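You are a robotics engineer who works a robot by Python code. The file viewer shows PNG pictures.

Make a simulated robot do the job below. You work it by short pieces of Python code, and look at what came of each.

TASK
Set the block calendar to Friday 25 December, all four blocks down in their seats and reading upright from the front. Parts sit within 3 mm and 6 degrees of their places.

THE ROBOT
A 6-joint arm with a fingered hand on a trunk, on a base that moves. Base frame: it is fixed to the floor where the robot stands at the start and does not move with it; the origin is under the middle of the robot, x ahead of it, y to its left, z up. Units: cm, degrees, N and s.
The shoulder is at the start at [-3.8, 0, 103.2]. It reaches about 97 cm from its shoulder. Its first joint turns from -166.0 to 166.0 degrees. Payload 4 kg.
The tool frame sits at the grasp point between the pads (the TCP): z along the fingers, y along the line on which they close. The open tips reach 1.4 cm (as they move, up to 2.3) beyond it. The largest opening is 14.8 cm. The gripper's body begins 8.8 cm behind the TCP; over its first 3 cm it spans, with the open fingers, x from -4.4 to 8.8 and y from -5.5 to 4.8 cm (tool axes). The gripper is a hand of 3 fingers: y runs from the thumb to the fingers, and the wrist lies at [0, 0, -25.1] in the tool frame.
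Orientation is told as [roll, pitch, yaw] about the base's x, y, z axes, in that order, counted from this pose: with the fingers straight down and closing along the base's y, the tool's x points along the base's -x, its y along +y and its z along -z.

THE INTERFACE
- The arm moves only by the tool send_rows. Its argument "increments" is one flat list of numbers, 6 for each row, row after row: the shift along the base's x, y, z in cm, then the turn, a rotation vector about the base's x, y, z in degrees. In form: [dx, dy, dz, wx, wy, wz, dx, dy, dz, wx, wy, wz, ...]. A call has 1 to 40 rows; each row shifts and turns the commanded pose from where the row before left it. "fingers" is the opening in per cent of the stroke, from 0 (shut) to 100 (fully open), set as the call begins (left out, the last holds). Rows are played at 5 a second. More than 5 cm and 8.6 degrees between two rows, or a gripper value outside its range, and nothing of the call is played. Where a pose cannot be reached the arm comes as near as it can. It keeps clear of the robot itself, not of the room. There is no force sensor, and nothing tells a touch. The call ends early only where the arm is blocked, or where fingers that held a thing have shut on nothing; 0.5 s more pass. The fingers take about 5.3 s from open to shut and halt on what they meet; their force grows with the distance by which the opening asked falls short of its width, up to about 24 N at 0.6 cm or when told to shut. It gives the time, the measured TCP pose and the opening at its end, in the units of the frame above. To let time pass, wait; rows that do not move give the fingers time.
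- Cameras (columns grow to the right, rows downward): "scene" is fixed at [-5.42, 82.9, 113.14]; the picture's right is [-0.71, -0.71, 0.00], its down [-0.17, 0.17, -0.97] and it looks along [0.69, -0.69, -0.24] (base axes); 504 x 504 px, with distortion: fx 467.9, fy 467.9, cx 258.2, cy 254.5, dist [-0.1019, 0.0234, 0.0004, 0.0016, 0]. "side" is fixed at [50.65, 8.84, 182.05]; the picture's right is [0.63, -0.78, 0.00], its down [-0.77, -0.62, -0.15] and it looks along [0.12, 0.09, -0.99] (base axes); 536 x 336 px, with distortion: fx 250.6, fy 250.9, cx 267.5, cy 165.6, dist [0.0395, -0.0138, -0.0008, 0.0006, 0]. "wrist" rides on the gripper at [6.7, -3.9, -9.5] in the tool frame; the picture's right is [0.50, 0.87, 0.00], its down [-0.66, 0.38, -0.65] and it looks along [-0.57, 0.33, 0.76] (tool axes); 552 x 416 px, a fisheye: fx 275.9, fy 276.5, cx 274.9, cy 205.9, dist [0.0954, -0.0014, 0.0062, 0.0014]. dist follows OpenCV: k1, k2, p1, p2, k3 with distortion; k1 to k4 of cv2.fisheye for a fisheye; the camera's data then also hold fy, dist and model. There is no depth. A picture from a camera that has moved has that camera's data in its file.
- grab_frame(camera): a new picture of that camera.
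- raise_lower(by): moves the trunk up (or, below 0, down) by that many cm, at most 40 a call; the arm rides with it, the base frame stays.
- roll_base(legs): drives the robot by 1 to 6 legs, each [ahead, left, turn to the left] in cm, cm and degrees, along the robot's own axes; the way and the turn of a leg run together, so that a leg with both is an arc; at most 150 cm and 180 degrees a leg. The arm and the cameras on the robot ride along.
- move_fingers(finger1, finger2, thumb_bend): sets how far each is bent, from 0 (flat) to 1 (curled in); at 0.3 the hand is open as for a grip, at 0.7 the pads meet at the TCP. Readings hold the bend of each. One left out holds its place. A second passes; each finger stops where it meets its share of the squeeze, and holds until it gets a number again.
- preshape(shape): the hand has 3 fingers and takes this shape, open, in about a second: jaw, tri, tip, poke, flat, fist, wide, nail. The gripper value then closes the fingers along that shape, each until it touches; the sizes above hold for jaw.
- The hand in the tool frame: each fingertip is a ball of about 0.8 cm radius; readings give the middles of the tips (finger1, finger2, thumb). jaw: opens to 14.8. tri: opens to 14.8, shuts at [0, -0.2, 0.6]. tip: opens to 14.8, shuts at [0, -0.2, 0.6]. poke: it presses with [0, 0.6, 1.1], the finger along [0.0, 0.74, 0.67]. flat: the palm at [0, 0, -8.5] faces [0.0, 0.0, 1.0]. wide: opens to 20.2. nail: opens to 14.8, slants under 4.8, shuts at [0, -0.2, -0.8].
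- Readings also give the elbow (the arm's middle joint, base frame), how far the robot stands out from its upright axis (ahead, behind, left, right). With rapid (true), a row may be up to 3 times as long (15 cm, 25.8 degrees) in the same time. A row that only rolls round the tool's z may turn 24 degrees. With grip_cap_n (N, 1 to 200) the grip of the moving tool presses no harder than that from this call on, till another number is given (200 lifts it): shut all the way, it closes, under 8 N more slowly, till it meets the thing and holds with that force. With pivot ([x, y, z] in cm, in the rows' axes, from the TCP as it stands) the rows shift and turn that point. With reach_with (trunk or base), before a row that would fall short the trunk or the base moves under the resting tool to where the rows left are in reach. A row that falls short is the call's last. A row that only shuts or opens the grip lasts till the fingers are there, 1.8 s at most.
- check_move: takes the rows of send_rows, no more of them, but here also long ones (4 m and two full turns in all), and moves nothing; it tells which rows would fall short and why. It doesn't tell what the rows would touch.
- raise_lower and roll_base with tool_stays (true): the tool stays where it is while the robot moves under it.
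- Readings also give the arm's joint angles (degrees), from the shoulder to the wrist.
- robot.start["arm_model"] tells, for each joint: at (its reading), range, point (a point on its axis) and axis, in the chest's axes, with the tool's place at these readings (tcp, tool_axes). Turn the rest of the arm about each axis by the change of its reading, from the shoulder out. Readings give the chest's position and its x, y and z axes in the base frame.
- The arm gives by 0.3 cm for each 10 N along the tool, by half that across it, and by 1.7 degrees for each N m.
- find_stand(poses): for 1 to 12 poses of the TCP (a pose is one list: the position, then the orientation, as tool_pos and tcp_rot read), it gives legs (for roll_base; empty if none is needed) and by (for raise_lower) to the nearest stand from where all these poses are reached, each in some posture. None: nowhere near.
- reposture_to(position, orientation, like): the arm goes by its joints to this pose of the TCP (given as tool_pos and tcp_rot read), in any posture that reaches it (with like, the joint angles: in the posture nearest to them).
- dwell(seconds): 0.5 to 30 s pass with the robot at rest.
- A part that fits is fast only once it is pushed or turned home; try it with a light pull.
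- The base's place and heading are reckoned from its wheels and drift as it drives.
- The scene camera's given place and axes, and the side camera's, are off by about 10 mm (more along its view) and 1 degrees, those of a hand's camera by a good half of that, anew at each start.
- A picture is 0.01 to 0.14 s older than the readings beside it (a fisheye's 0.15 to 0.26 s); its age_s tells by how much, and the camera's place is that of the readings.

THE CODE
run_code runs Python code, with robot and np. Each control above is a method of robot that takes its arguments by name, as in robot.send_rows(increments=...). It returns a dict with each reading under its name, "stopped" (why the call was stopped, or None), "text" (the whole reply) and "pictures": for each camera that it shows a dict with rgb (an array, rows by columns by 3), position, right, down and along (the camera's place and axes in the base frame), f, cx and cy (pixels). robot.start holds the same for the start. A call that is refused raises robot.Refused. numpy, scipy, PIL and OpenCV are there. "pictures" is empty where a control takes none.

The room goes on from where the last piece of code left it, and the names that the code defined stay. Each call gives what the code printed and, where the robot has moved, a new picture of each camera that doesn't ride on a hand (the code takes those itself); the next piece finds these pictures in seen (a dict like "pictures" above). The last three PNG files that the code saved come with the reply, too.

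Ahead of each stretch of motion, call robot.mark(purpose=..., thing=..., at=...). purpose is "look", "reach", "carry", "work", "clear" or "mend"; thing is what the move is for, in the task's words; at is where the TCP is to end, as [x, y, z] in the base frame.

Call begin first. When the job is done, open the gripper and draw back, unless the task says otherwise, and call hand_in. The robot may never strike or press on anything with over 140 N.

Request:
begin()

```text
The code runs in /workdir/runs/start0.
t: 0.0
tool_pos: [37.12, -14.07, 110.05]
tcp_rot: [-0.1, -0.1, 0.0]
finger_gap: 14.8
shape: jaw
bend: [0.3, 0.3, 0.3]
fingertips: [[7.05, 4.08, 0.56], [-7.07, 4.13, 0.62], [-0.05, -8.19, 0.61]]
joint angles: [22.4, -2.3, 0.0, 96.4, 4.2, 76.1, -113.1]
elbow: [5.18, -1.04, 139.66]
trunk travel left (down, up): [-18.3, 13.4]
robot x, y, heading: [-0.01, -0.21, -0.1]
stands out: [45.3, 31.2, 33.3, 26.0]
chest position: [-6.74, -0.07, 103.79]
chest axes: [[0.9828, 0.0, -0.1849], [0.0, 1.0, 0.0], [0.1849, 0.0, 0.9828]]
at 0 s; pictures: scene, side
```

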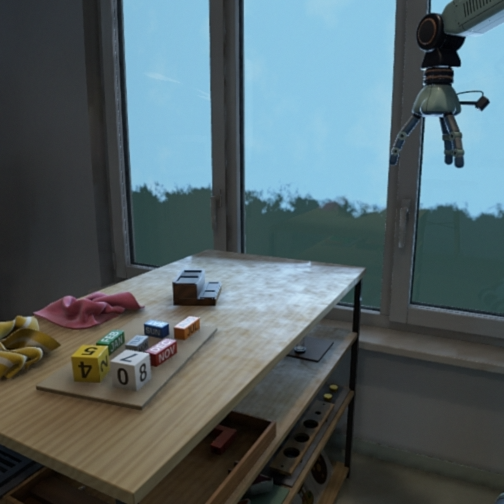

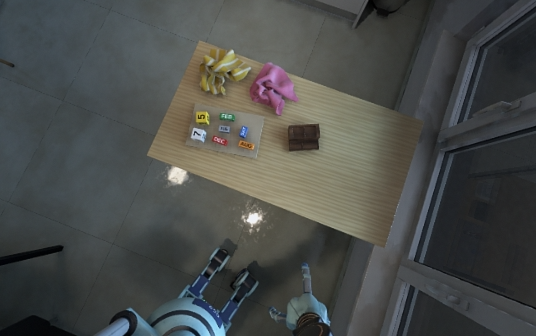

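```python
import cv2
from PIL import Image
print(robot.start.keys())
print(robot.start['text'])
print(robot.start['arm_model'])
P=robot.start['pictures']
for k,v in P.items(): print(k,{a:b for a,b in v.items() if a!='rgb'})
def crop(p,box,s,name):
    im=p['rgb'] if isinstance(p,dict) else p
    x0,y0,x1,y1=box
    c=cv2.resize(im[y0:y1,x0:x1],None,fx=s,fy=s,interpolation=cv2.INTER_CUBIC)
    Image.fromarray(c).save(name)
crop(P['scene'],(20,250,260,420),5,'a.png')
crop(P['side'],(175,90,335,170),8,'b.png')
```

```text
dict_keys(['stopped', 'text', 't', 'tool_pos', 'tcp_rot', 'finger_gap', 'shape', 'bend', 'fingertips', 'joint angles', 'elbow', 'trunk travel left (down, up)', 'robot x, y, heading', 'stands out', 'chest position', 'chest axes', 'pictures', 'arm_model'])
t: 0.0
tool_pos: [37.12, -14.07, 110.05]
tcp_rot: [-0.1, -0.1, 0.0]
finger_gap: 14.8
shape: jaw
bend: [0.3, 0.3, 0.3]
fingertips: [[7.05, 4.08, 0.56], [-7.07, 4.13, 0.62], [-0.05, -8.19, 0.61]]
joint angles: [22.4, -2.3, 0.0, 96.4, 4.2, 76.1, -113.1]
elbow: [5.18, -1.04, 139.66]
trunk travel left (down, up): [-18.3, 13.4]
robot x, y, heading: [-0.01, -0.21, -0.1]
stands out: [45.3, 31.2, 33.3, 26.0]
chest position: [-6.74, -0.07, 103.79]
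chest axes: [[0.9828, 0.0, -0.1849], [0.0, 1.0, 0.0], [0.1849, 0.0, 0.9828]]
{'at': [22.42, -2.28, 0.0, 96.4, 4.17, 76.06, -113.08], 'range': [[-164.0, 164.0], [-84.0, 118.0], [0.0, 0.0], [2.0, 147.0], [-164.0, 164.0], [-115.0, 115.0], [-172.0, 172.0]], 'point': [[3.0, 0.0, -16.75], [3.0, 0.0, 0.0], [2.59, 0.17, 11.22], [5.13, -0.88, 37.56], [15.58, -5.19, 40.56], [37.25, -14.13, 38.88], [38.54, -14.13, 32.0]], 'axis': [[0.0, 0.0, -1.0], [0.3813, 0.9244, 0.0], [0.0, 0.0, 0.0], [0.3813, 0.9244, 0.0], [0.9221, -0.3804, -0.0717], [0.3851, 0.92, 0.0724], [0.1848, 0.0, -0.9828]], 'slides': [False, False, False, False, False, False, False], 'tcp': [41.88, -14.13, 14.24], 'tool_axes': [[-0.9828, -0.0001, -0.1848], [-0.0001, 1.0, 0.0], [0.1848, 0.0, -0.9828]]}
scene {'position': array([ -5.42,  82.9 , 113.14]), 'right': array([-0.7078, -0.7064,  0.    ]), 'down': array([-0.1663,  0.1666, -0.9719]), 'along': array([ 0.6866, -0.6879, -0.2354]), 'f': 467.9, 'cx': 258.2, 'cy': 254.5, 'fy': 467.9, 'dist': array([-0.1019,  0.0234,  0.0004,  0.0016,  0.    ]), 'model': 'radial', 'age_s': 0.025}
wrist {'position': array([ 30.34, -18.04, 119.42]), 'right': array([-5.018e-01,  8.649e-01,  5.000e-04]), 'down': array([0.6541, 0.3792, 0.6544]), 'along': array([ 0.5658,  0.3288, -0.7561]), 'f': 275.9, 'cx': 274.9, 'cy': 205.9, 'fy': 276.5, 'dist': array([ 0.0954, -0.0014,  0.0062,  0.0014]), 'model': 'fisheye', 'age_s': 0.227}
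side {'position': array([ 50.65,   8.84, 182.05]), 'right': array([ 0.6292, -0.7772,  0.    ]), 'down': array([-0.7686, -0.6222, -0.1489]), 'along': array([ 0.1157,  0.0937, -0.9889]), 'f': 250.6, 'cx': 267.5, 'cy': 165.6, 'fy': 250.9, 'dist': array([ 0.0395, -0.0138, -0.0008,  0.0006,  0.    ]), 'model': 'radial', 'age_s': 0.042}
at 0 s; pictures: a.png, b.png
```

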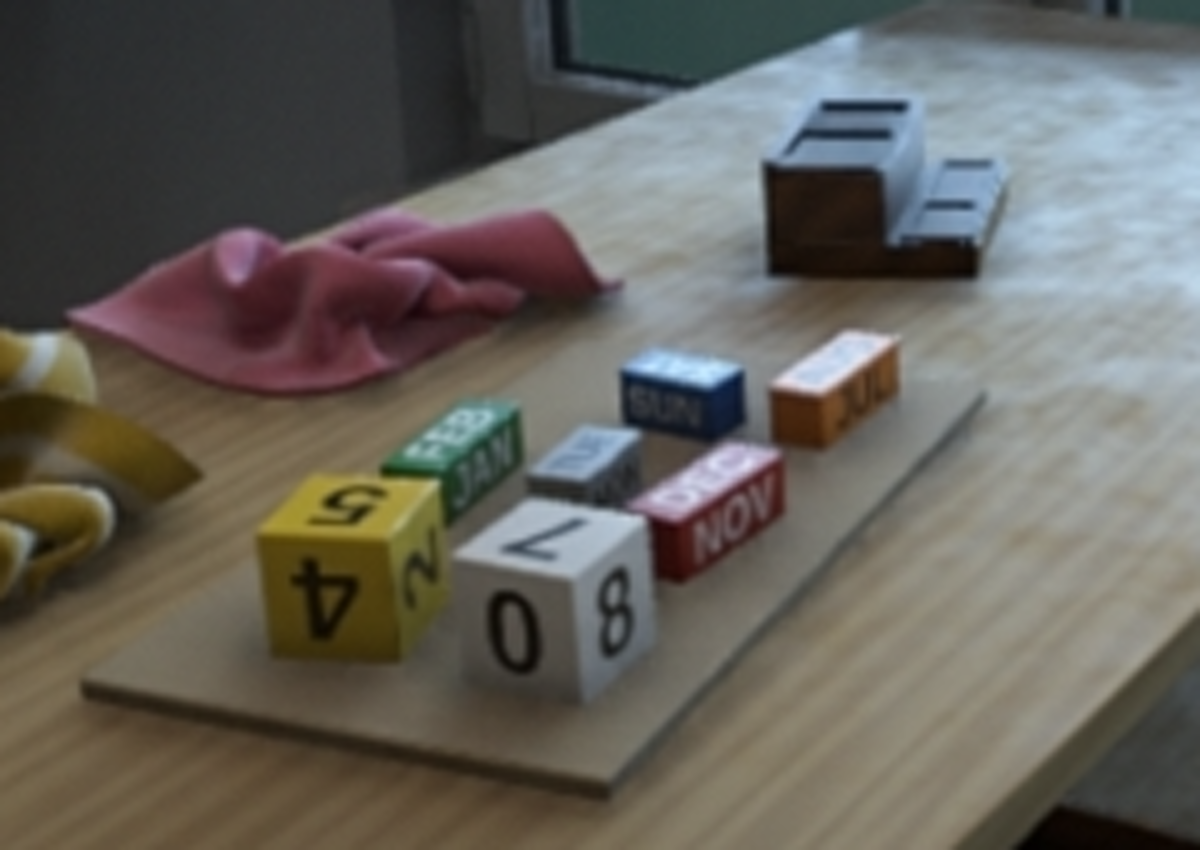

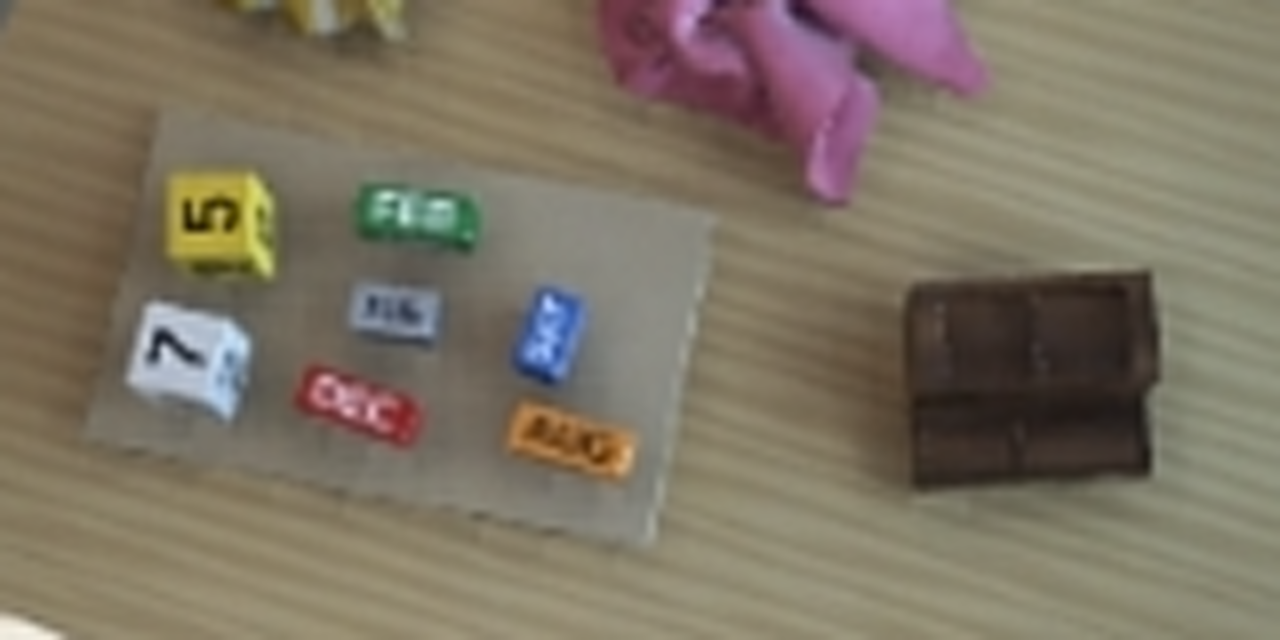

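```python
from scipy.spatial.transform import Rotation as Rot
from scipy.optimize import least_squares
np.set_printoptions(precision=2,suppress=True,linewidth=150)
def K(p): return np.array([[p['f'],0,p['cx']],[0,p.get('fy',p['f']),p['cy']],[0,0,1.]])
def RC(p): return np.array([p['right'],p['down'],p['along']])
def ray(p,uv):
    uv=np.array(uv,float).reshape(-1,1,2)
    if p['model']=='fisheye': n=cv2.fisheye.undistortPoints(uv,K(p),np.array(p['dist'],float))
    else: n=cv2.undistortPoints(uv,K(p),np.array(p['dist'],float))
    n=n.reshape(-1,2); d=np.c_[n,np.ones(len(n))]@RC(p)
    return d/np.linalg.norm(d,axis=1,keepdims=True)
def proj(p,X):
    X=(np.array(X,float).reshape(-1,3)-p['position'])@RC(p).T
    if p['model']=='fisheye':
        r=np.hypot(X[:,0],X[:,1]);th=np.arctan2(r,X[:,2]);k=p['dist']
        td=th*(1+k[0]*th**2+k[1]*th**4+k[2]*th**6+k[3]*th**8)
        s=td/np.maximum(r,1e-9)
        return np.c_[p['f']*X[:,0]*s+p['cx'],p['fy']*X[:,1]*s+p['cy']]
    return cv2.projectPoints(X,np.zeros(3),np.zeros(3),K(p),np.array(p['dist'],float))[0].reshape(-1,2)
def onz(p,uv,z):
    d=ray(p,uv); t=(z-p['position'][2])/d[:,2]
    return p['position']+d*t[:,None]
def tri(obs):
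    A=np.zeros((3,3));b=np.zeros(3)
    for p,uv in obs:
        d=ray(p,uv)[0];M=np.eye(3)-np.outer(d,d);A+=M;b+=M@p['position']
    X=np.linalg.solve(A,b)
    return X,[np.round(proj(p,X)[0]-uv,1) for p,uv in obs]
def grab(cam,n=1):
    ps=[robot.grab_frame(camera=cam)['pictures'][cam] for i in range(n)]
    p=dict(ps[-1]); p['rgb']=np.mean([q['rgb'] for q in ps],0).round().astype(np.uint8); return p
S0=grab('scene',8);D0=grab('side',8);W0=grab('wrist',4)
crop(S0,(60,305,210,400),8,'a.png')
crop(D0,(185,100,265,160),14,'b.png')
crop(W0,(0,0,552,416),2,'c.png')
```

```text
at 0 s; pictures: a.png, b.png, c.png
```

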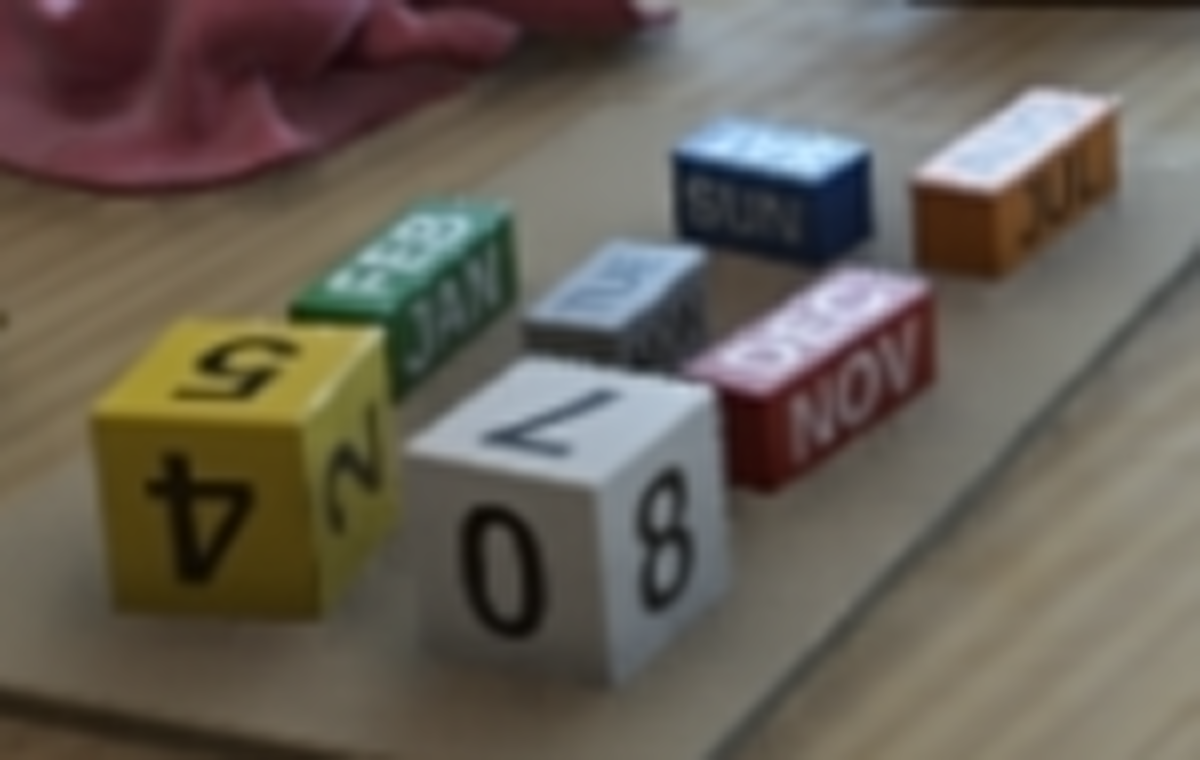

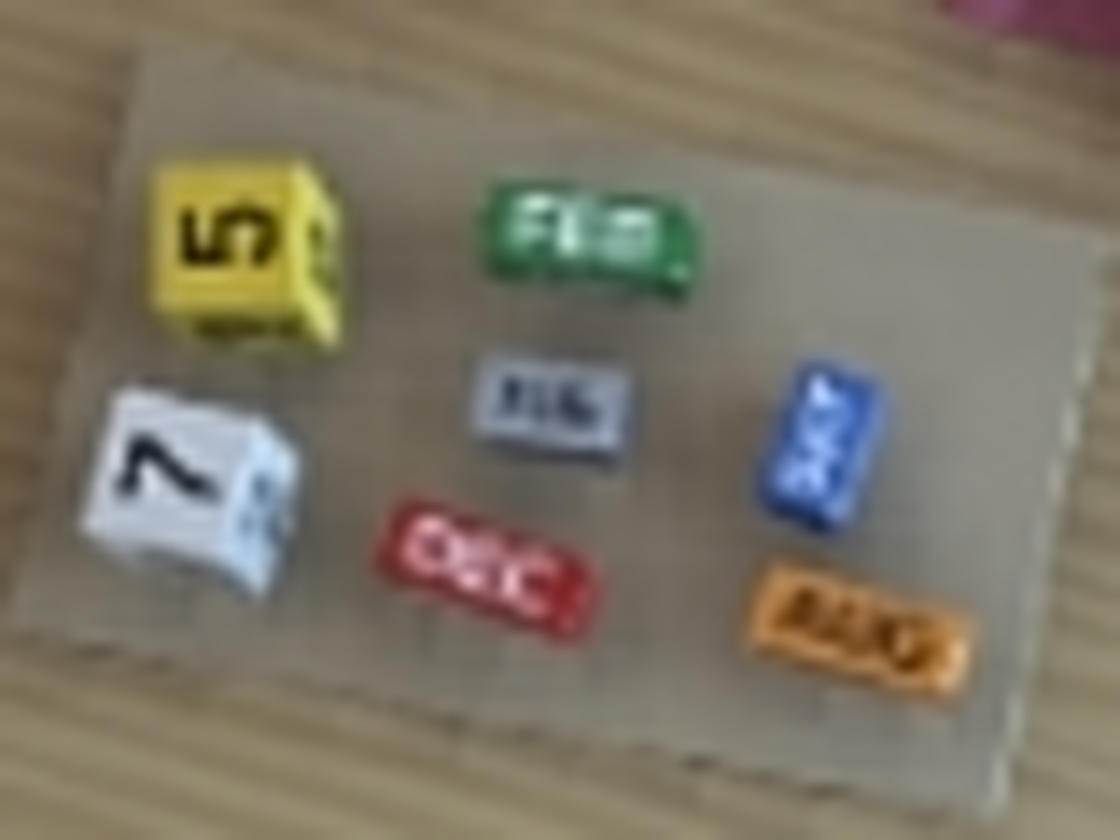

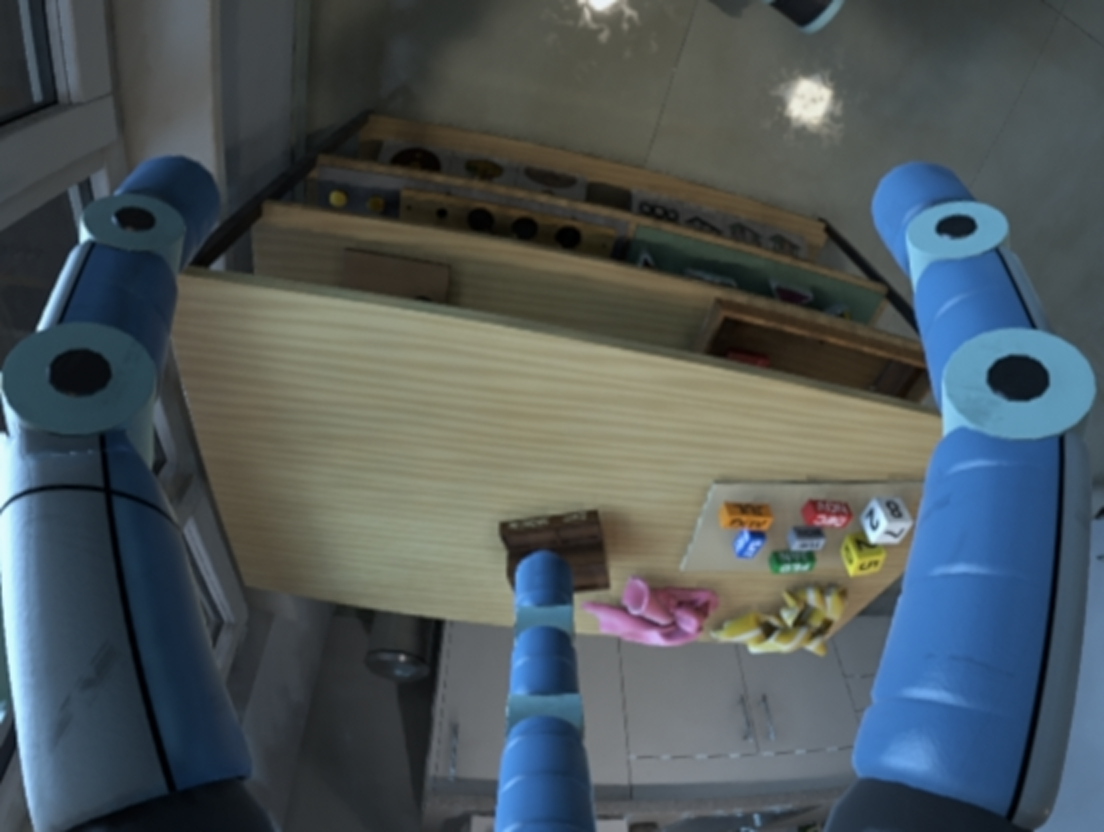

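```python
def cropg(p,box,s,name,rot=False,step=10,gamma=1.0,pts=None,lines=None):
    im=p['rgb'] if isinstance(p,dict) else p
    x0,y0,x1,y1=box
    c=cv2.resize(im[y0:y1,x0:x1],None,fx=s,fy=s,interpolation=cv2.INTER_CUBIC)
    if gamma!=1: c=(255*(c/255.)**gamma).astype(np.uint8)
    c=np.ascontiguousarray(c)
    T=lambda q:(int(round((q[0]-x0+.5)*s)),int(round((q[1]-y0+.5)*s)))
    if lines is not None:
        for a,b in lines: cv2.line(c,T(a),T(b),(0,255,0),1,cv2.LINE_AA)
    if pts is not None:
        for q in pts: cv2.circle(c,T(q),3,(255,0,0),1)
    if rot: c=np.ascontiguousarray(c[::-1,::-1])
    elif step:
        for x in range((x0//step+1)*step,x1,step):
            X=T((x,0))[0];cv2.line(c,(X,0),(X,8),(255,255,0),1);cv2.putText(c,str(x),(X-12,20),0,0.4,(255,255,0),1)
        for y in range((y0//step+1)*step,y1,step):
            Y=T((0,y))[1];cv2.line(c,(0,Y),(8,Y),(255,255,0),1);cv2.putText(c,str(y),(10,Y+4),0,0.4,(255,255,0),1)
    if name: Image.fromarray(c).save(name)
    return c
cropg(W0,(345,235,465,300),10,'a.png',rot=True)
cropg(S0,(160,260,235,315),14,'b.png',gamma=.6)
cropg(D0,(275,112,335,162),16,'c.png',gamma=.6)
def U(box,s,q): return np.array([box[0]+q[0]/s-.5,box[1]+q[1]/s-.5])
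sb=(60,305);db=(185,100)
for n,a,b in [('Y top BL',(92,412),(155,165)),('Y top FL',(300,425),(155,310)),('Y top FR',(385,327),(297,310)),('Y top BR',(180,318),(300,162)),
 ('W BL',(405,452),(120,392)),('W FL',(598,487),(82,530)),('W FR',(718,385),(222,560)),('W BR',(528,357),(255,418))]:
    print(n,tri([(S0,U(sb,8,a)),(D0,U(db,14,b))]))
for n,a,b in [('board BL',(82,683),(165,105)),('board FL',(608,783),(85,440)),('board FR',(985,392),(650,545))]:
    print(n,tri([(S0,U((20,250),5,a)),(D0,U((175,90),8,b))]))
for n,a,b in [('tab FL',(135,492),(147.5,154.5)),('tab FR',(365,268),(385,245)),('tab BR',(209,250),(421,119))]:
    print(n,tri([(S0,np.array(a)),(D0,np.array(b))]))
```

```text
Y top BL (array([61.57, 56.78, 80.76]), [array([2.2, 0.7]), array([-0.3, -0.8])])
Y top FL (array([58.25, 53.92, 80.7 ]), [array([2.8, 0.8]), array([-0.3, -1. ])])
Y top FR (array([60.94, 50.62, 80.83]), [array([2.9, 0.8]), array([-0.4, -1.1])])
Y top BR (array([64.43, 53.54, 80.79]), [array([2.5, 0.8]), array([-0.3, -1. ])])
W BL (array([55.69, 53.02, 80.75]), [array([2.8, 0.8]), array([-0.3, -1. ])])
W FL (array([51.83, 51.09, 80.78]), [array([2.9, 0.7]), array([-0.3, -1.1])])
W FR (array([53.76, 47.23, 80.93]), [array([2.8, 0.7]), array([-0.3, -1.1])])
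W BR (array([57.6, 49.3, 80.9]), [array([2.5, 0.7]), array([-0.3, -1. ])])
board BL (array([64.93, 61.76, 76.  ]), [array([1.9, 0.6]), array([-0.3, -0.7])])
board FL (array([48.09, 52.6 , 76.21]), [array([3. , 0.6]), array([-0.2, -1. ])])
board FR (array([63.03, 25.47, 76.05]), [array([3.2, 0.5]), array([-0.2, -1.5])])
tab FL (array([34.5 , 62.19, 75.44]), [array([1.5, 0.3]), array([-0.1, -0.4])])
tab FR (array([ 68.31, -38.24,  75.54]), [array([ 2.1, -0.1]), array([-0.1, -1.7])])
tab BR (array([121.5 , -19.93,  75.36]), [array([1. , 0.2]), array([-0.1, -0.9])])
at 0 s; pictures: a.png, b.png, c.png
```

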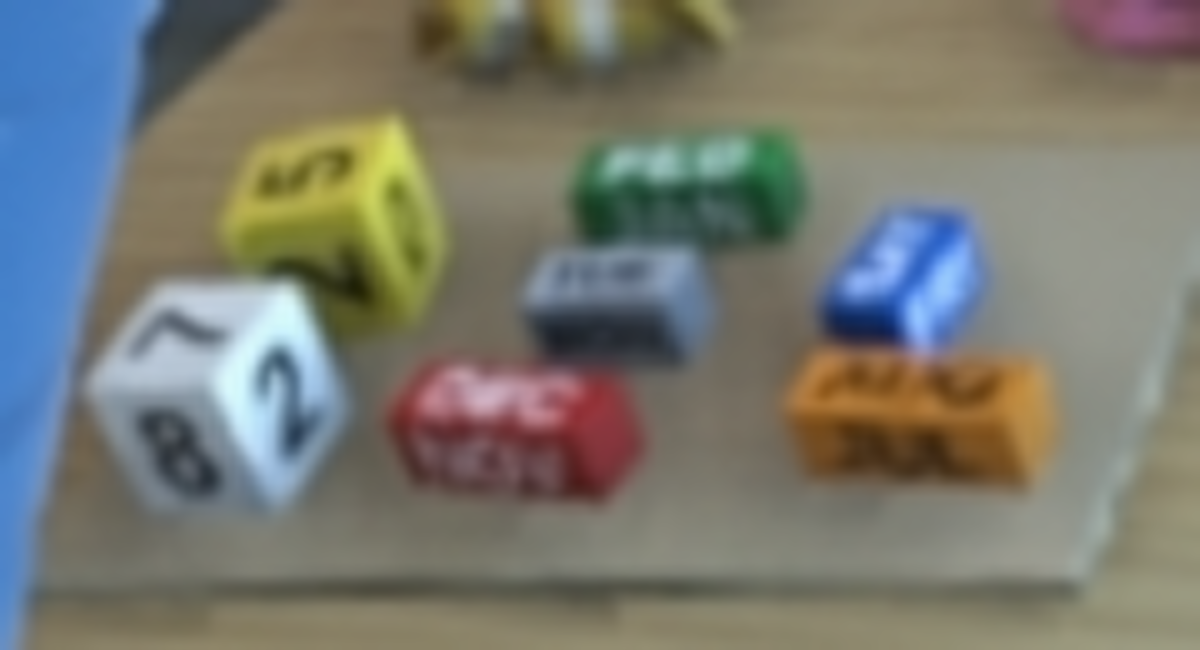

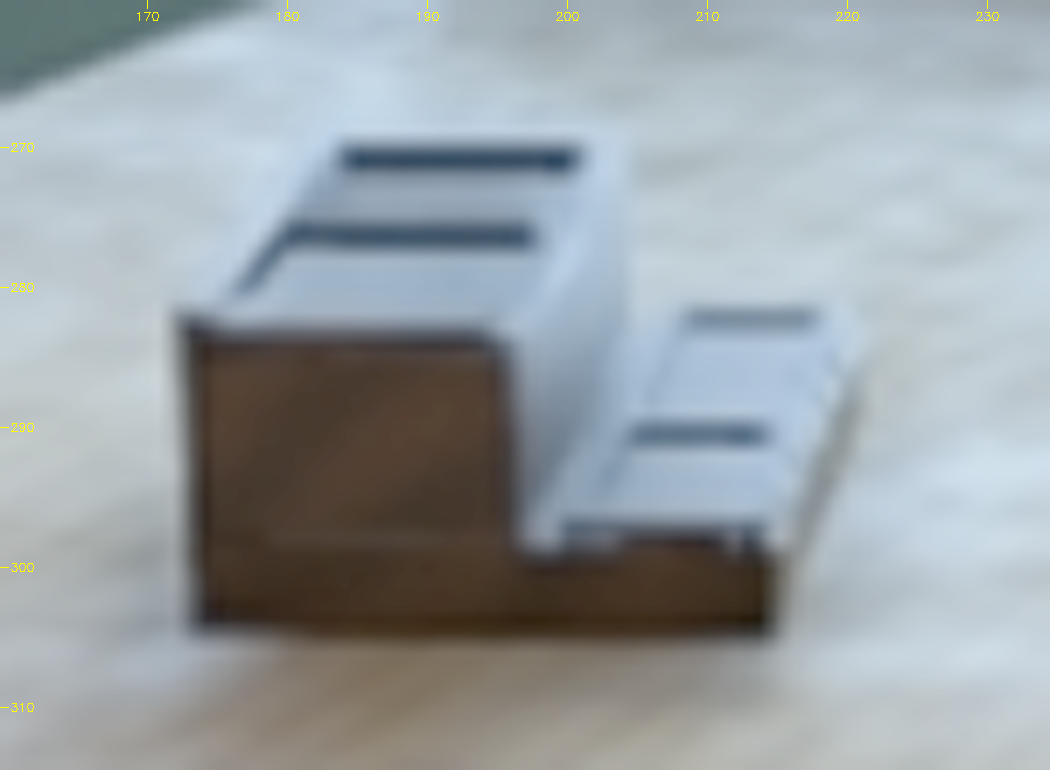

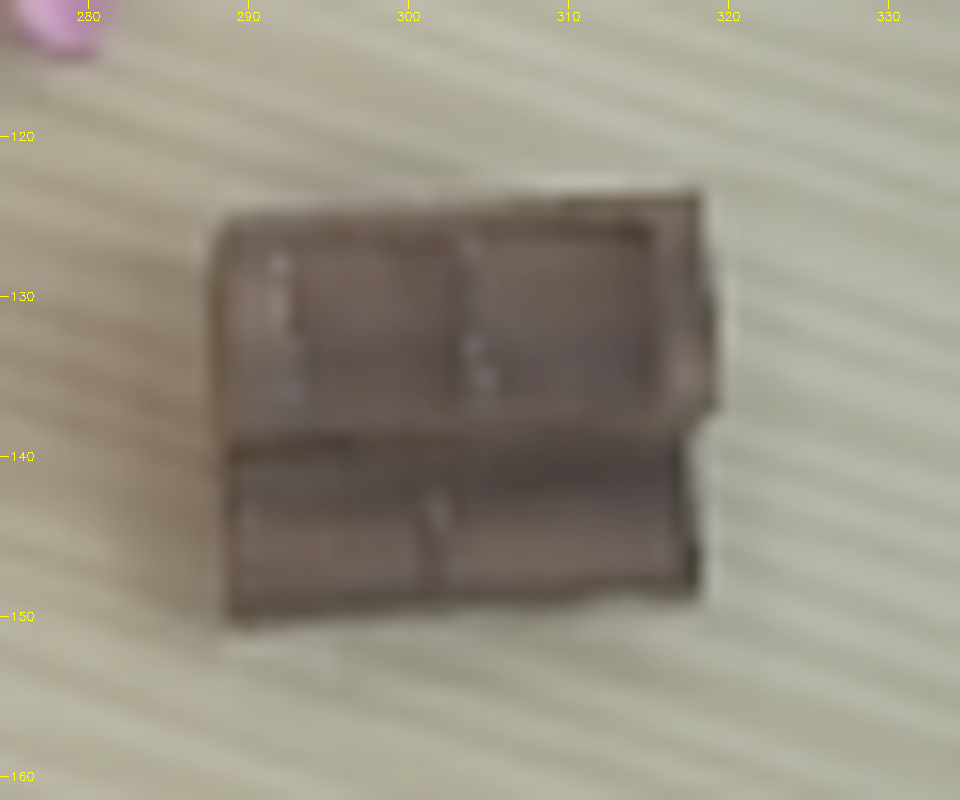

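```python
for n,a,b in [('DEC BL',(682,372),(400,500)),('DEC FL',(768,398),(378,572)),('DEC FR',(933,282),(560,630)),('DEC BR',(845,268),(585,562)),
 ('SAT a',(672,155),(808,362)),('SAT b',(815,180),(758,497)),('SAT c',(868,150),(828,522)),('SAT d',(728,120),(878,385))]:
    print(n,tri([(S0,U(sb,8,a)),(D0,U(db,14,b))]))
for n,a,b in [('st top BL',(172.2,282.3),(289.5,125.2)),('st top FL',(195.5,283),(290,138.5)),('st top FR',(204.5,268.5),(319.3,137)),('st top BR',(183,268.5),(318.3,123.5)),('st low FL',(215,297),(289,150.3)),('st low FR',(221,282),(318.3,148.7))]:
    print(n,tri([(S0,np.array(a)),(D0,np.array(b))]))
AM=robot.start['arm_model']
JI=[0,1,3,4,5,6]
at=np.array(AM['at']);PT=np.array(AM['point']);AX=np.array(AM['axis']);RG=np.array(AM['range'])
def fk_chest(q):
    R=np.eye(3);t=np.zeros(3);pts=[]
    for i in JI:
        Ri=Rot.from_rotvec(AX[i]/np.linalg.norm(AX[i])*np.radians(q[i]-at[i])).as_matrix()
        pts.append(R@PT[i]+t)
        t=t+R@(PT[i]-Ri@PT[i]);R=R@Ri
    return R@np.array(AM['tcp'])+t,R@np.array(AM['tool_axes']).T,np.array(pts)
def fk(q,ch):
    p,R,pts=fk_chest(q);return ch[0]+ch[1]@p,ch[1]@R,ch[0]+pts@ch[1].T
def chest(r): return np.array(r['chest position']),np.array(r['chest axes']).T
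R0=np.diag([-1.,1,-1])
def rpy2R(e): return Rot.from_euler('xyz',e,degrees=True).as_matrix()@R0
def R2rpy(R): return Rot.from_matrix(R@R0).as_euler('xyz',degrees=True)
def ik(p,R,ch,q0):
    def f(x):
        q=np.zeros(7);q[JI]=x;pp,RR,_=fk(q,ch)
        return np.r_[pp-p,30*Rot.from_matrix(RR@R.T).as_rotvec()]
    s=least_squares(f,np.array(q0,float)[JI],method='lm');q=np.zeros(7);q[JI]=s.x
    return q,np.linalg.norm(s.fun)
print(fk(np.array(robot.start['joint angles']),chest(robot.start)))
cropg(D0,(90,215,350,336),5,'a.png',gamma=.6)
cropg(S0,(375,0,504,180),6,'b.png',gamma=.6)
```

```text
DEC BL (array([58.63, 45.12, 78.85]), [array([2.9, 0.7]), array([-0.3, -1.2])])
DEC FL (array([56.57, 44.27, 78.67]), [array([3.3, 0.8]), array([-0.3, -1.3])])
DEC FR (array([58.61, 38.7 , 78.95]), [array([2.6, 0.6]), array([-0.2, -1.1])])
DEC BR (array([60.72, 39.55, 78.86]), [array([2.9, 0.7]), array([-0.3, -1.2])])
SAT a (array([69.8 , 38.42, 78.59]), [array([2.8, 0.7]), array([-0.3, -1.3])])
SAT b (array([65.65, 36.92, 78.73]), [array([3.3, 0.8]), array([-0.3, -1.5])])
SAT c (array([66.42, 34.82, 78.68]), [array([3.5, 0.8]), array([-0.3, -1.6])])
SAT d (array([70.59, 36.29, 78.69]), [array([2.8, 0.7]), array([-0.3, -1.3])])
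st top BL (array([82.06, 22.64, 80.94]), [array([3.4, 0.8]), array([-0.4, -1.9])])
st top FL (array([77.78, 18.98, 80.93]), [array([3.7, 0.8]), array([-0.3, -2.1])])
st top FR (array([85.82,  9.9 , 81.12]), [array([3.2, 0.7]), array([-0.3, -2. ])])
st top BR (array([90.12, 13.68, 81.01]), [array([2.9, 0.7]), array([-0.3, -1.8])])
st low FL (array([74.23, 16.3 , 77.77]), [array([3.2, 0.6]), array([-0.2, -1.8])])
st low FR (array([82.69,  7.11, 77.6 ]), [array([3.1, 0.6]), array([-0.2, -1.9])])
(array([ 37.04, -14.17, 110.06]), array([[-1., -0., -0.],
       [-0.,  1.,  0.],
       [ 0.,  0., -1.]]), array([[ -6.89,  -0.07,  86.77],
       [ -3.79,  -0.07, 103.24],
       [  5.24,  -0.94, 139.76],
       [ 16.06,  -5.25, 140.78],
       [ 37.05, -14.18, 135.13],
       [ 37.05, -14.18, 128.13]]))
at 0 s; pictures: a.png, b.png
```

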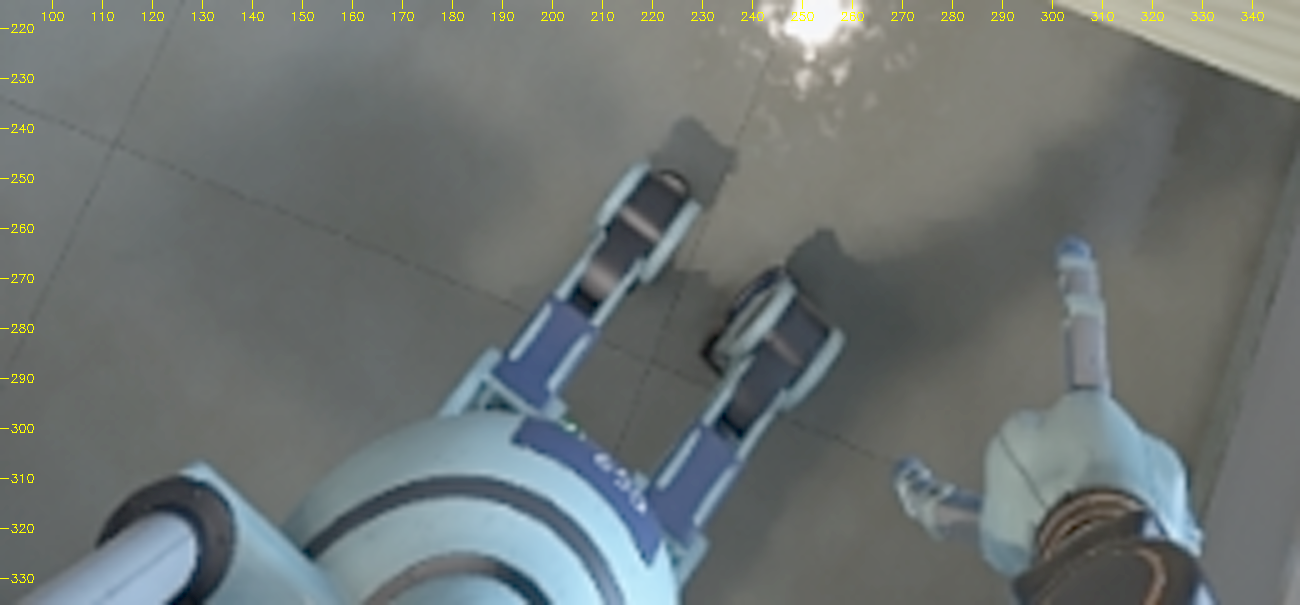

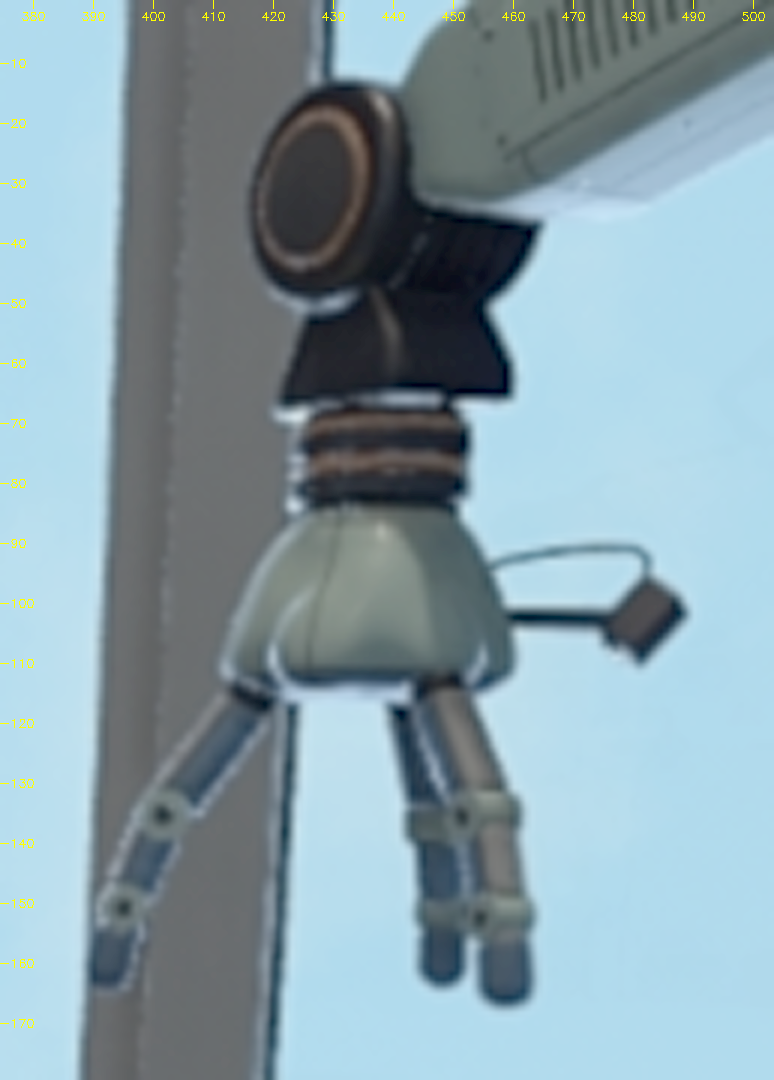

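```python
Z=np.array([0,0,1.])
def hd(a): a=np.radians(a);return np.array([np.cos(a),np.sin(a),0])
def Rtool(yhead,tilt=0,lean=0):
    # y axis at heading yhead; tilt>0: hand leans to the left of y (camera low); lean>0: hand leans toward +y
    y=hd(yhead);z=-Z;x=np.cross(y,z);R=np.c_[x,y,z]
    R=Rot.from_rotvec(-y*np.radians(tilt)).as_matrix()@R
    return Rot.from_rotvec(np.cross(Z,y)*np.radians(lean)).as_matrix()@R
def tcpfor(c,R,off): return np.array(c)-R@np.array(off)
keys=[('Ypick',[61.3,53.7,78.6],Rtool(39,45),[0,-2.3,1]),('Yplace',[85.6,14.4,82.8],Rtool(-47.5,-45),[0,-2.3,1]),
('Wpick',[54.7,50.2,78.6],Rtool(-62),[0,-2.3,1.5]),('Wplace',[82.3,18.1,82.8],Rtool(-137.5),[0,-2.3,1.5]),
('Dpick',[58.6,41.9,77.5],Rtool(-70,42),[0,-3.4,1]),('Dplace',[81.3,11,78.4],Rtool(-47.5,-48),[0,-3.4,1]),
('Fpick',[68.1,36.6,77.5],Rtool(-70,0,20),[0,-1.5,1.3]),('Fplace',[77.3,15.4,78.4],Rtool(-137.5,0,20),[0,-1.5,1.3]),
('Fpick2',[68.1,36.6,77.5],Rtool(20),[0,-2.6,1.3]),('Fplace2',[77.3,15.4,78.4],Rtool(-47.5,0,-14),[0,-2.6,1.3])]
ch0=chest(robot.start)
def chat(x,y,h):
    Rz=Rot.from_euler('z',h,degrees=True).as_matrix();return np.array([x,y,0])+Rz@ch0[0],Rz@ch0[1]
def ikall(p,R,ch):
    out=[]
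    for j5 in(-80,0,80):
        for j7 in (-100,0,100):
            q,e=ik(p,R,ch,[0,30,0,90,j5,50,j7]);q=(q+180)%360-180
            if e<.05 and q[5]>0 and q[3]>0 and not any(np.abs(q-o).max()<1 for o in out): out.append(q)
    return out
for b in [(19,14,18.6),(17,20,18.6),(21,8,18.6)]:
    print(b,'dist to edge',-(np.array(b[:2])-[34.5,62.2])@[.948,.319])
    for n,c,R,o in keys:
        p=tcpfor(c,R,o);print(n,p,R2rpy(R),ikall(p,R,chat(*b)),ikall(p+8*Z,R,chat(*b)))
print(robot.find_stand(poses=[list(tcpfor(c,R,o))+list(R2rpy(R)) for n,c,R,o in keys])['text'])
```

```text
(19, 14, 18.6) dist to edge 30.0698
Ypick [62.64 55.7  79.31] [ -0. -45. -51.] [array([-38.83,  60.88,   0.  ,  54.43, -49.5 ,  80.53,  38.47])] [array([-39.64,  53.59,   0.  ,  55.56, -48.67,  85.13,  34.27])]
Yplace [86.63 12.23 83.51] [   0.    45.  -137.5] [array([ 30.97,  43.77,   0.  ,  81.63,  74.8 ,  41.53, -21.15])] [array([ 31.72,  36.47,   0.  ,  80.88,  66.52,  44.81, -10.36])]
Wpick [55.78 48.17 80.1 ] [   0.    0. -152.] [array([-23.21,  32.26,   0.  ,  96.31,  -6.27,  41.8 , 108.14])] [array([-23.86,  24.84,   0.  ,  94.21,  -5.49,  51.31, 107.54])]
Wplace [80.6  16.55 84.3 ] [  0.    0.  132.5] [array([ 15.78,  44.53,   0.  ,  62.28,   3.24,  62.96, 139.11])] [array([ 16.15,  39.98,   0.  ,  57.49,   3.1 ,  72.32, 139.28])]
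Dpick [60.39 38.93 78.24] [   0.  -42. -160.] [array([ -9.15,  61.84,   0.  ,  47.83,   3.9 , 101.44,  97.55])] [array([ -9.35,  54.52,   0.  ,  49.23,   4.11, 107.35,  98.18])]
Dplace [83.05  7.99 79.07] [   0.    48.  -137.5] [array([ 36.07,  46.81,   0.  ,  88.08,  85.92,  45.33, -38.5 ])] [array([ 36.97,  38.24,   0.  ,  89.3 ,  78.41,  47.  , -28.51])]
Fpick [68.73 34.86 78.21] [ -20.    0. -160.] [array([ 4.61, 39.92,  0.  , 85.7 , 27.8 , 49.42, 64.74])] [array([ 4.73, 32.48,  0.  , 84.78, 25.01, 56.97, 69.27])]
Fplace [75.93 14.15 79.11] [-20.    0.  132.5] [array([ 23.53,  35.64,   0.  ,  94.84,  38.01,  31.21, 102.03])] [array([ 24.18,  27.84,   0.  ,  93.62,  30.97,  38.95, 110.15])]
Fpick2 [70.54 37.49 78.8 ] [  0.   0. -70.] [array([-5.7 , 41.04,  0.  , 78.99, -1.38, 49.37,  5.11])] [array([-5.85, 34.35,  0.  , 77.22, -1.27, 57.84,  5.03])]
Fplace2 [78.79 13.77 80.29] [  14.     0.  -137.5] [array([ 13.57,  39.37,   0.  ,  81.51, -13.24,  41.01,  62.37])] [array([ 13.91,  32.71,   0.  ,  79.48, -11.26,  49.44,  59.35])]
(17, 20, 18.6) dist to edge 30.0518
Ypick [62.64 55.7  79.31] [ -0. -45. -51.] [array([-34.41,  53.88,   0.  ,  68.77, -52.42,  72.9 ,  41.82])] [array([-35.17,  46.28,   0.  ,  69.68, -50.77,  77.58,  36.83])]
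Yplace [86.63 12.23 83.51] [   0.    45.  -137.5] [array([ 35.95,  49.02,   0.  ,  71.37,  68.56,  47.08, -16.23])] [array([36.76, 42.19,  0.  , 70.55, 62.4 , 50.93, -7.4 ])]
Wpick [55.78 48.17 80.1 ] [   0.    0. -152.] [array([-16.59,  29.5 ,   0.  , 101.22,  -4.79,  39.17, 100.65])] [array([-17.09,  21.72,   0.  ,  99.14,  -4.12,  49.03, 100.12])]
Wplace [80.6  16.55 84.3 ] [  0.    0.  132.5] [array([ 21.14,  48.67,   0.  ,  54.57,   4.16,  66.87, 133.66])] [array([ 21.62,  44.68,   0.  ,  49.  ,   4.02,  76.43, 133.87])]
Dpick [60.39 38.93 78.24] [   0.  -42. -160.] [array([-3.87, 60.06,  0.  , 51.44,  1.1 , 99.83, 92.45])] [array([ -3.96,  52.71,   0.  ,  52.73,   1.18, 105.89,  92.66])]
Dplace [83.05  7.99 79.07] [   0.    48.  -137.5] [array([ 40.89,  51.96,   0.  ,  77.31,  78.04,  49.66, -31.62])] [array([ 41.82,  43.87,   0.  ,  78.61,  72.31,  52.13, -23.41])]
Fpick [68.73 34.86 78.21] [ -20.    0. -160.] [array([10.84, 41.09,  0.  , 83.5 , 27.47, 52.7 , 59.55])] [array([11.12, 33.77,  0.  , 82.56, 25.05, 60.22, 63.67])]
Fplace [75.93 14.15 79.11] [-20.    0.  132.5] [array([29.43, 39.31,  0.  , 87.94, 36.83, 36.56, 98.99])] [array([ 30.19,  31.94,   0.  ,  86.7 ,  31.34,  44.05, 105.63])]
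Fpick2 [70.54 37.49 78.8 ] [  0.   0. -70.] [array([ 0.42, 40.58,  0.  , 79.87,  0.11, 48.91, -1.88])] [array([ 0.43, 33.84,  0.  , 78.1 ,  0.1 , 57.41, -1.87])]
Fplace2 [78.79 13.77 80.29] [  14.     0.  -137.5] [array([ 19.44,  42.08,   0.  ,  76.49, -10.  ,  42.25,  54.14])] [array([19.92, 35.68,  0.  , 74.38, -8.48, 50.58, 51.66])]
(21, 8, 18.6) dist to edge 30.0878
Ypick [62.64 55.7  79.31] [ -0. -45. -51.] [array([-42.77,  73.5 ,   0.  ,  28.43, -47.75,  92.19,  30.91])] [array([-43.59,  65.92,   0.  ,  30.98, -47.85,  96.17,  27.72])]
Yplace [86.63 12.23 83.51] [   0.    45.  -137.5] [array([ 25.4 ,  39.72,   0.  ,  89.46,  81.61,  36.42, -25.57])] [array([ 26.07,  31.99,   0.  ,  88.74,  70.76,  38.98, -12.36])]
Wpick [55.78 48.17 80.1 ] [   0.    0. -152.] [array([-29.22,  35.99,   0.  ,  89.56,  -7.28,  45.36, 114.53])] [array([-29.98,  29.01,   0.  ,  87.43,  -6.51,  54.49, 113.95])]
Wplace [80.6  16.55 84.3 ] [  0.    0.  132.5] [array([ 10.11,  41.9 ,   0.  ,  67.1 ,   2.14,  60.52, 145.11])] [array([ 10.36,  37.04,   0.  ,  62.65,   2.04,  69.85, 145.22])]
Dpick [60.39 38.93 78.24] [   0.  -42. -160.] [array([-14.27,  65.51,   0.  ,  40.37,   6.68, 104.77, 102.9 ])] [array([-14.57,  58.16,   0.  ,  42.07,   7.06, 110.35, 103.91])]
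Dplace [83.05  7.99 79.07] [   0.    48.  -137.5] [array([ 30.59,  42.76,   0.  ,  96.6 ,  94.68,  41.61, -45.02])] [array([ 31.41,  33.67,   0.  ,  97.8 ,  85.27,  42.2 , -33.18])]
Fpick [68.73 34.86 78.21] [ -20.    0. -160.] [array([-1.73, 39.72,  0.  , 86.07, 27.48, 46.88, 70.76])] [array([-1.78, 32.26,  0.  , 85.14, 24.46, 54.41, 75.55])]
Fplace [75.93 14.15 79.11] [-20.    0.  132.5] [array([ 17.06,  32.92,   0.  ,  99.87,  37.96,  26.4 , 106.99])] [array([ 17.55,  24.76,   0.  ,  98.67,  29.35,  34.43, 116.59])]
Fpick2 [70.54 37.49 78.8 ] [  0.   0. -70.] [array([-11.7 ,  42.54,   0.  ,  76.19,  -2.76,  50.87,  11.85])] [array([-11.99,  35.99,   0.  ,  74.37,  -2.56,  59.24,  11.7 ])]
Fplace2 [78.79 13.77 80.29] [  14.     0.  -137.5] [array([  7.39,  37.72,   0.  ,  84.54, -16.27,  41.02,  70.67])] [array([  7.58,  30.88,   0.  ,  82.55, -13.91,  49.5 ,  67.2 ])]
legs: [[15.0, 22.5, 0.0], [0.0, 0.0, 90.0]]
by: 0.0
at 0 s; pictures: scene, side
```

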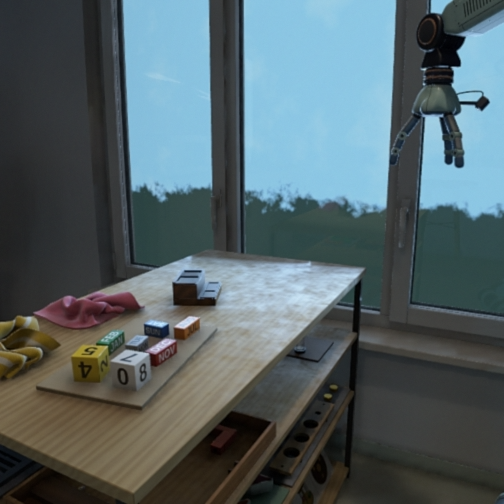

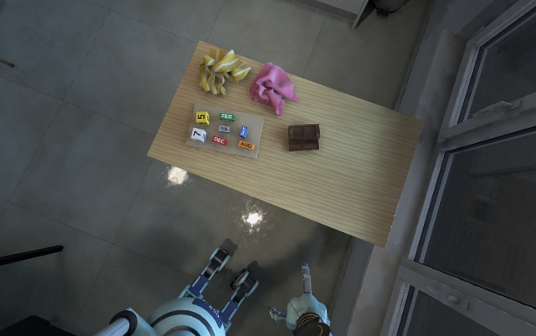

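```python
VIEWS={}
def state(r): return {k:r[k] for k in r if k not in('pictures','text','arm_model')}
def snap(name,n=3,cams=('wrist',)):
    out={}
    for cam in cams:
        rs=[robot.grab_frame(camera=cam) for i in range(n)]
        p=dict(rs[-1]['pictures'][cam]); p['rgb']=np.mean([q['pictures'][cam]['rgb'] for q in rs],0).round().astype(np.uint8)
        out[cam]=p
    out['st']=state(rs[-1]); VIEWS[name]=out; return out
v=snap('start',4,('wrist',)); v['scene']=S0; v['side']=D0
print(v['st'])
robot.mark(purpose='reach',thing='number cube with the 5',at=[58.2,14.5,110])
r=robot.roll_base(legs=[[20.9,12.9,18.6]])
print(r['text'])
import time; time.sleep(1)
v=snap('v1',4,('wrist','scene','side'))
print(v['st'])
crop(v['wrist'],(0,0,552,416),2,'c.png')
```

```text
{'stopped': None, 'taken': ''}
t: 2.1
tool_pos: [57.65, 14.07, 110.04]
tcp_rot: [0.0, -0.1, 18.1]
finger_gap: 14.8
shape: jaw
bend: [0.3, 0.3, 0.3]
fingertips: [[7.05, 4.08, 0.56], [-7.07, 4.13, 0.62], [-0.05, -8.19, 0.61]]
joint angles: [22.4, -2.3, 0.0, 96.4, 4.2, 76.1, -113.1]
elbow: [23.2, 16.96, 139.39]
trunk travel left (down, up): [-18.3, 13.4]
robot x, y, heading: [18.08, 16.08, 18.2]
stands out: [45.4, 31.2, 33.3, 26.0]
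chest position: [11.65, 13.81, 103.78]
chest axes: [[0.9335, 0.307, -0.1853], [-0.3125, 0.9499, -0.0002], [0.176, 0.0581, 0.9827]]
{'stopped': None, 'taken': ''}
at 2 s; pictures: scene, side, c.png
```

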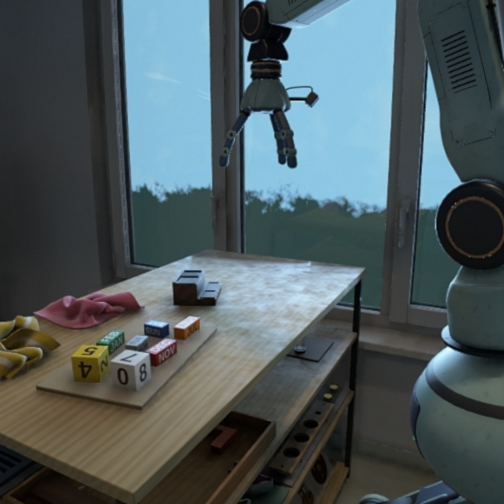

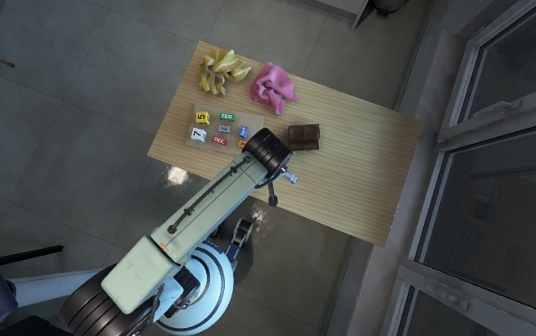

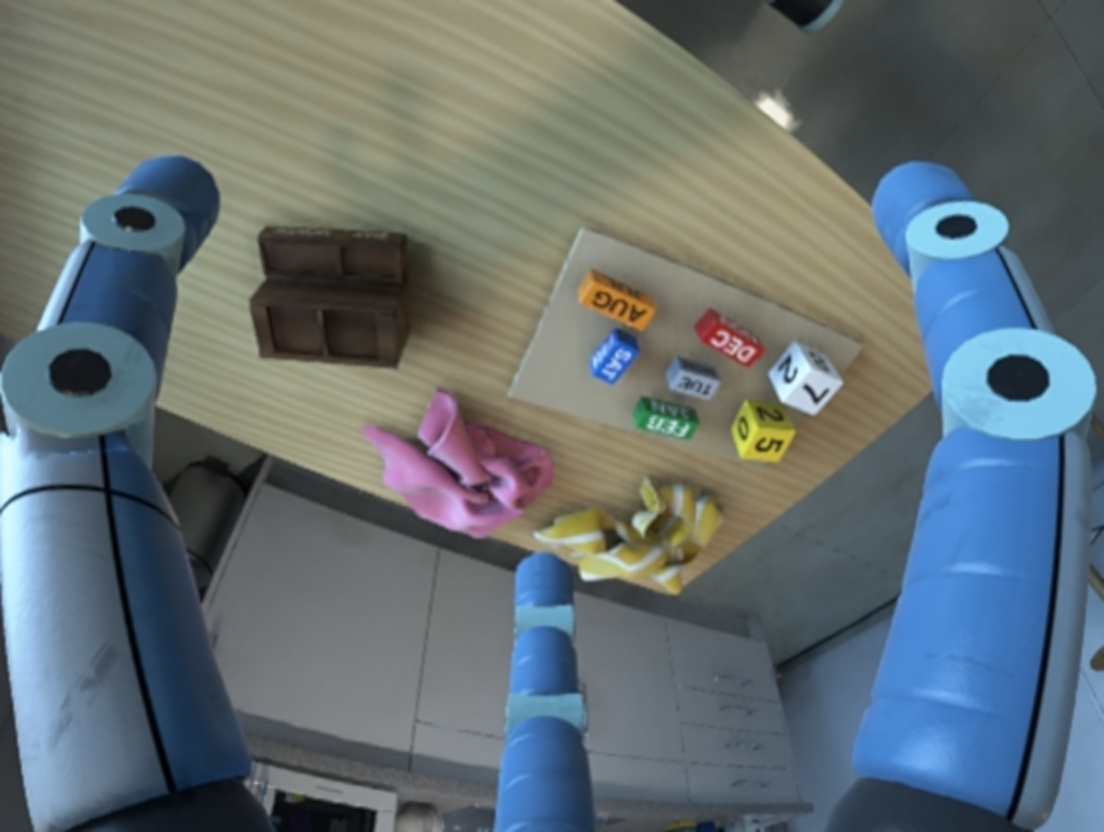

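```python
LAST=state(r); VIEWS['v1']['st']=LAST; VIEWS['start']['st']=state(robot.start)
W1=VIEWS['v1']['wrist'];print({a:b for a,b in W1.items() if a!='rgb'})
def snap(name,n=3,cams=('wrist',)):
    out={}
    for cam in cams:
        if cam=='wrist': robot.grab_frame(camera=cam)
        rs=[robot.grab_frame(camera=cam) for i in range(n)]
        p=dict(rs[-1]['pictures'][cam]); p['rgb']=np.mean([q['pictures'][cam]['rgb'] for q in rs],0).round().astype(np.uint8)
        out[cam]=p
    out['st']=LAST; VIEWS[name]=out; return out
for n in('start','v1'):
    w=VIEWS[n]['wrist'];s=VIEWS[n]['st'];R=rpy2R(s['tcp_rot'])
    with np.printoptions(precision=4): print(R.T@(w['position']-s['tool_pos']),RC(w)@R)
cropg(W1,(280,125,430,240),8,'a.png',rot=True)
cropg(W1,(115,105,215,190),11,'b.png',gamma=.6)
cropg(W1,(280,125,430,240),8,'c.png')
```

```text
{'position': array([ 52.53,   8.16, 119.43]), 'right': array([-0.74,  0.67, -0.  ]), 'down': array([0.5 , 0.56, 0.65]), 'along': array([ 0.44,  0.49, -0.76]), 'f': 275.9, 'cx': 274.9, 'cy': 205.9, 'fy': 276.5, 'dist': array([ 0.1 , -0.  ,  0.01,  0.  ]), 'model': 'fisheye', 'age_s': 0.229}
[ 6.7636 -3.9864 -9.3749] [[ 0.5018  0.8649 -0.0029]
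 [-0.6552  0.3781 -0.6539]
 [-0.5645  0.3301  0.7565]]
[ 6.6863 -4.0269 -9.4017] [[ 0.5008  0.8655 -0.0001]
 [-0.6554  0.3792 -0.6533]
 [-0.5654  0.3271  0.7572]]
at 2 s; pictures: a.png, b.png, c.png
```

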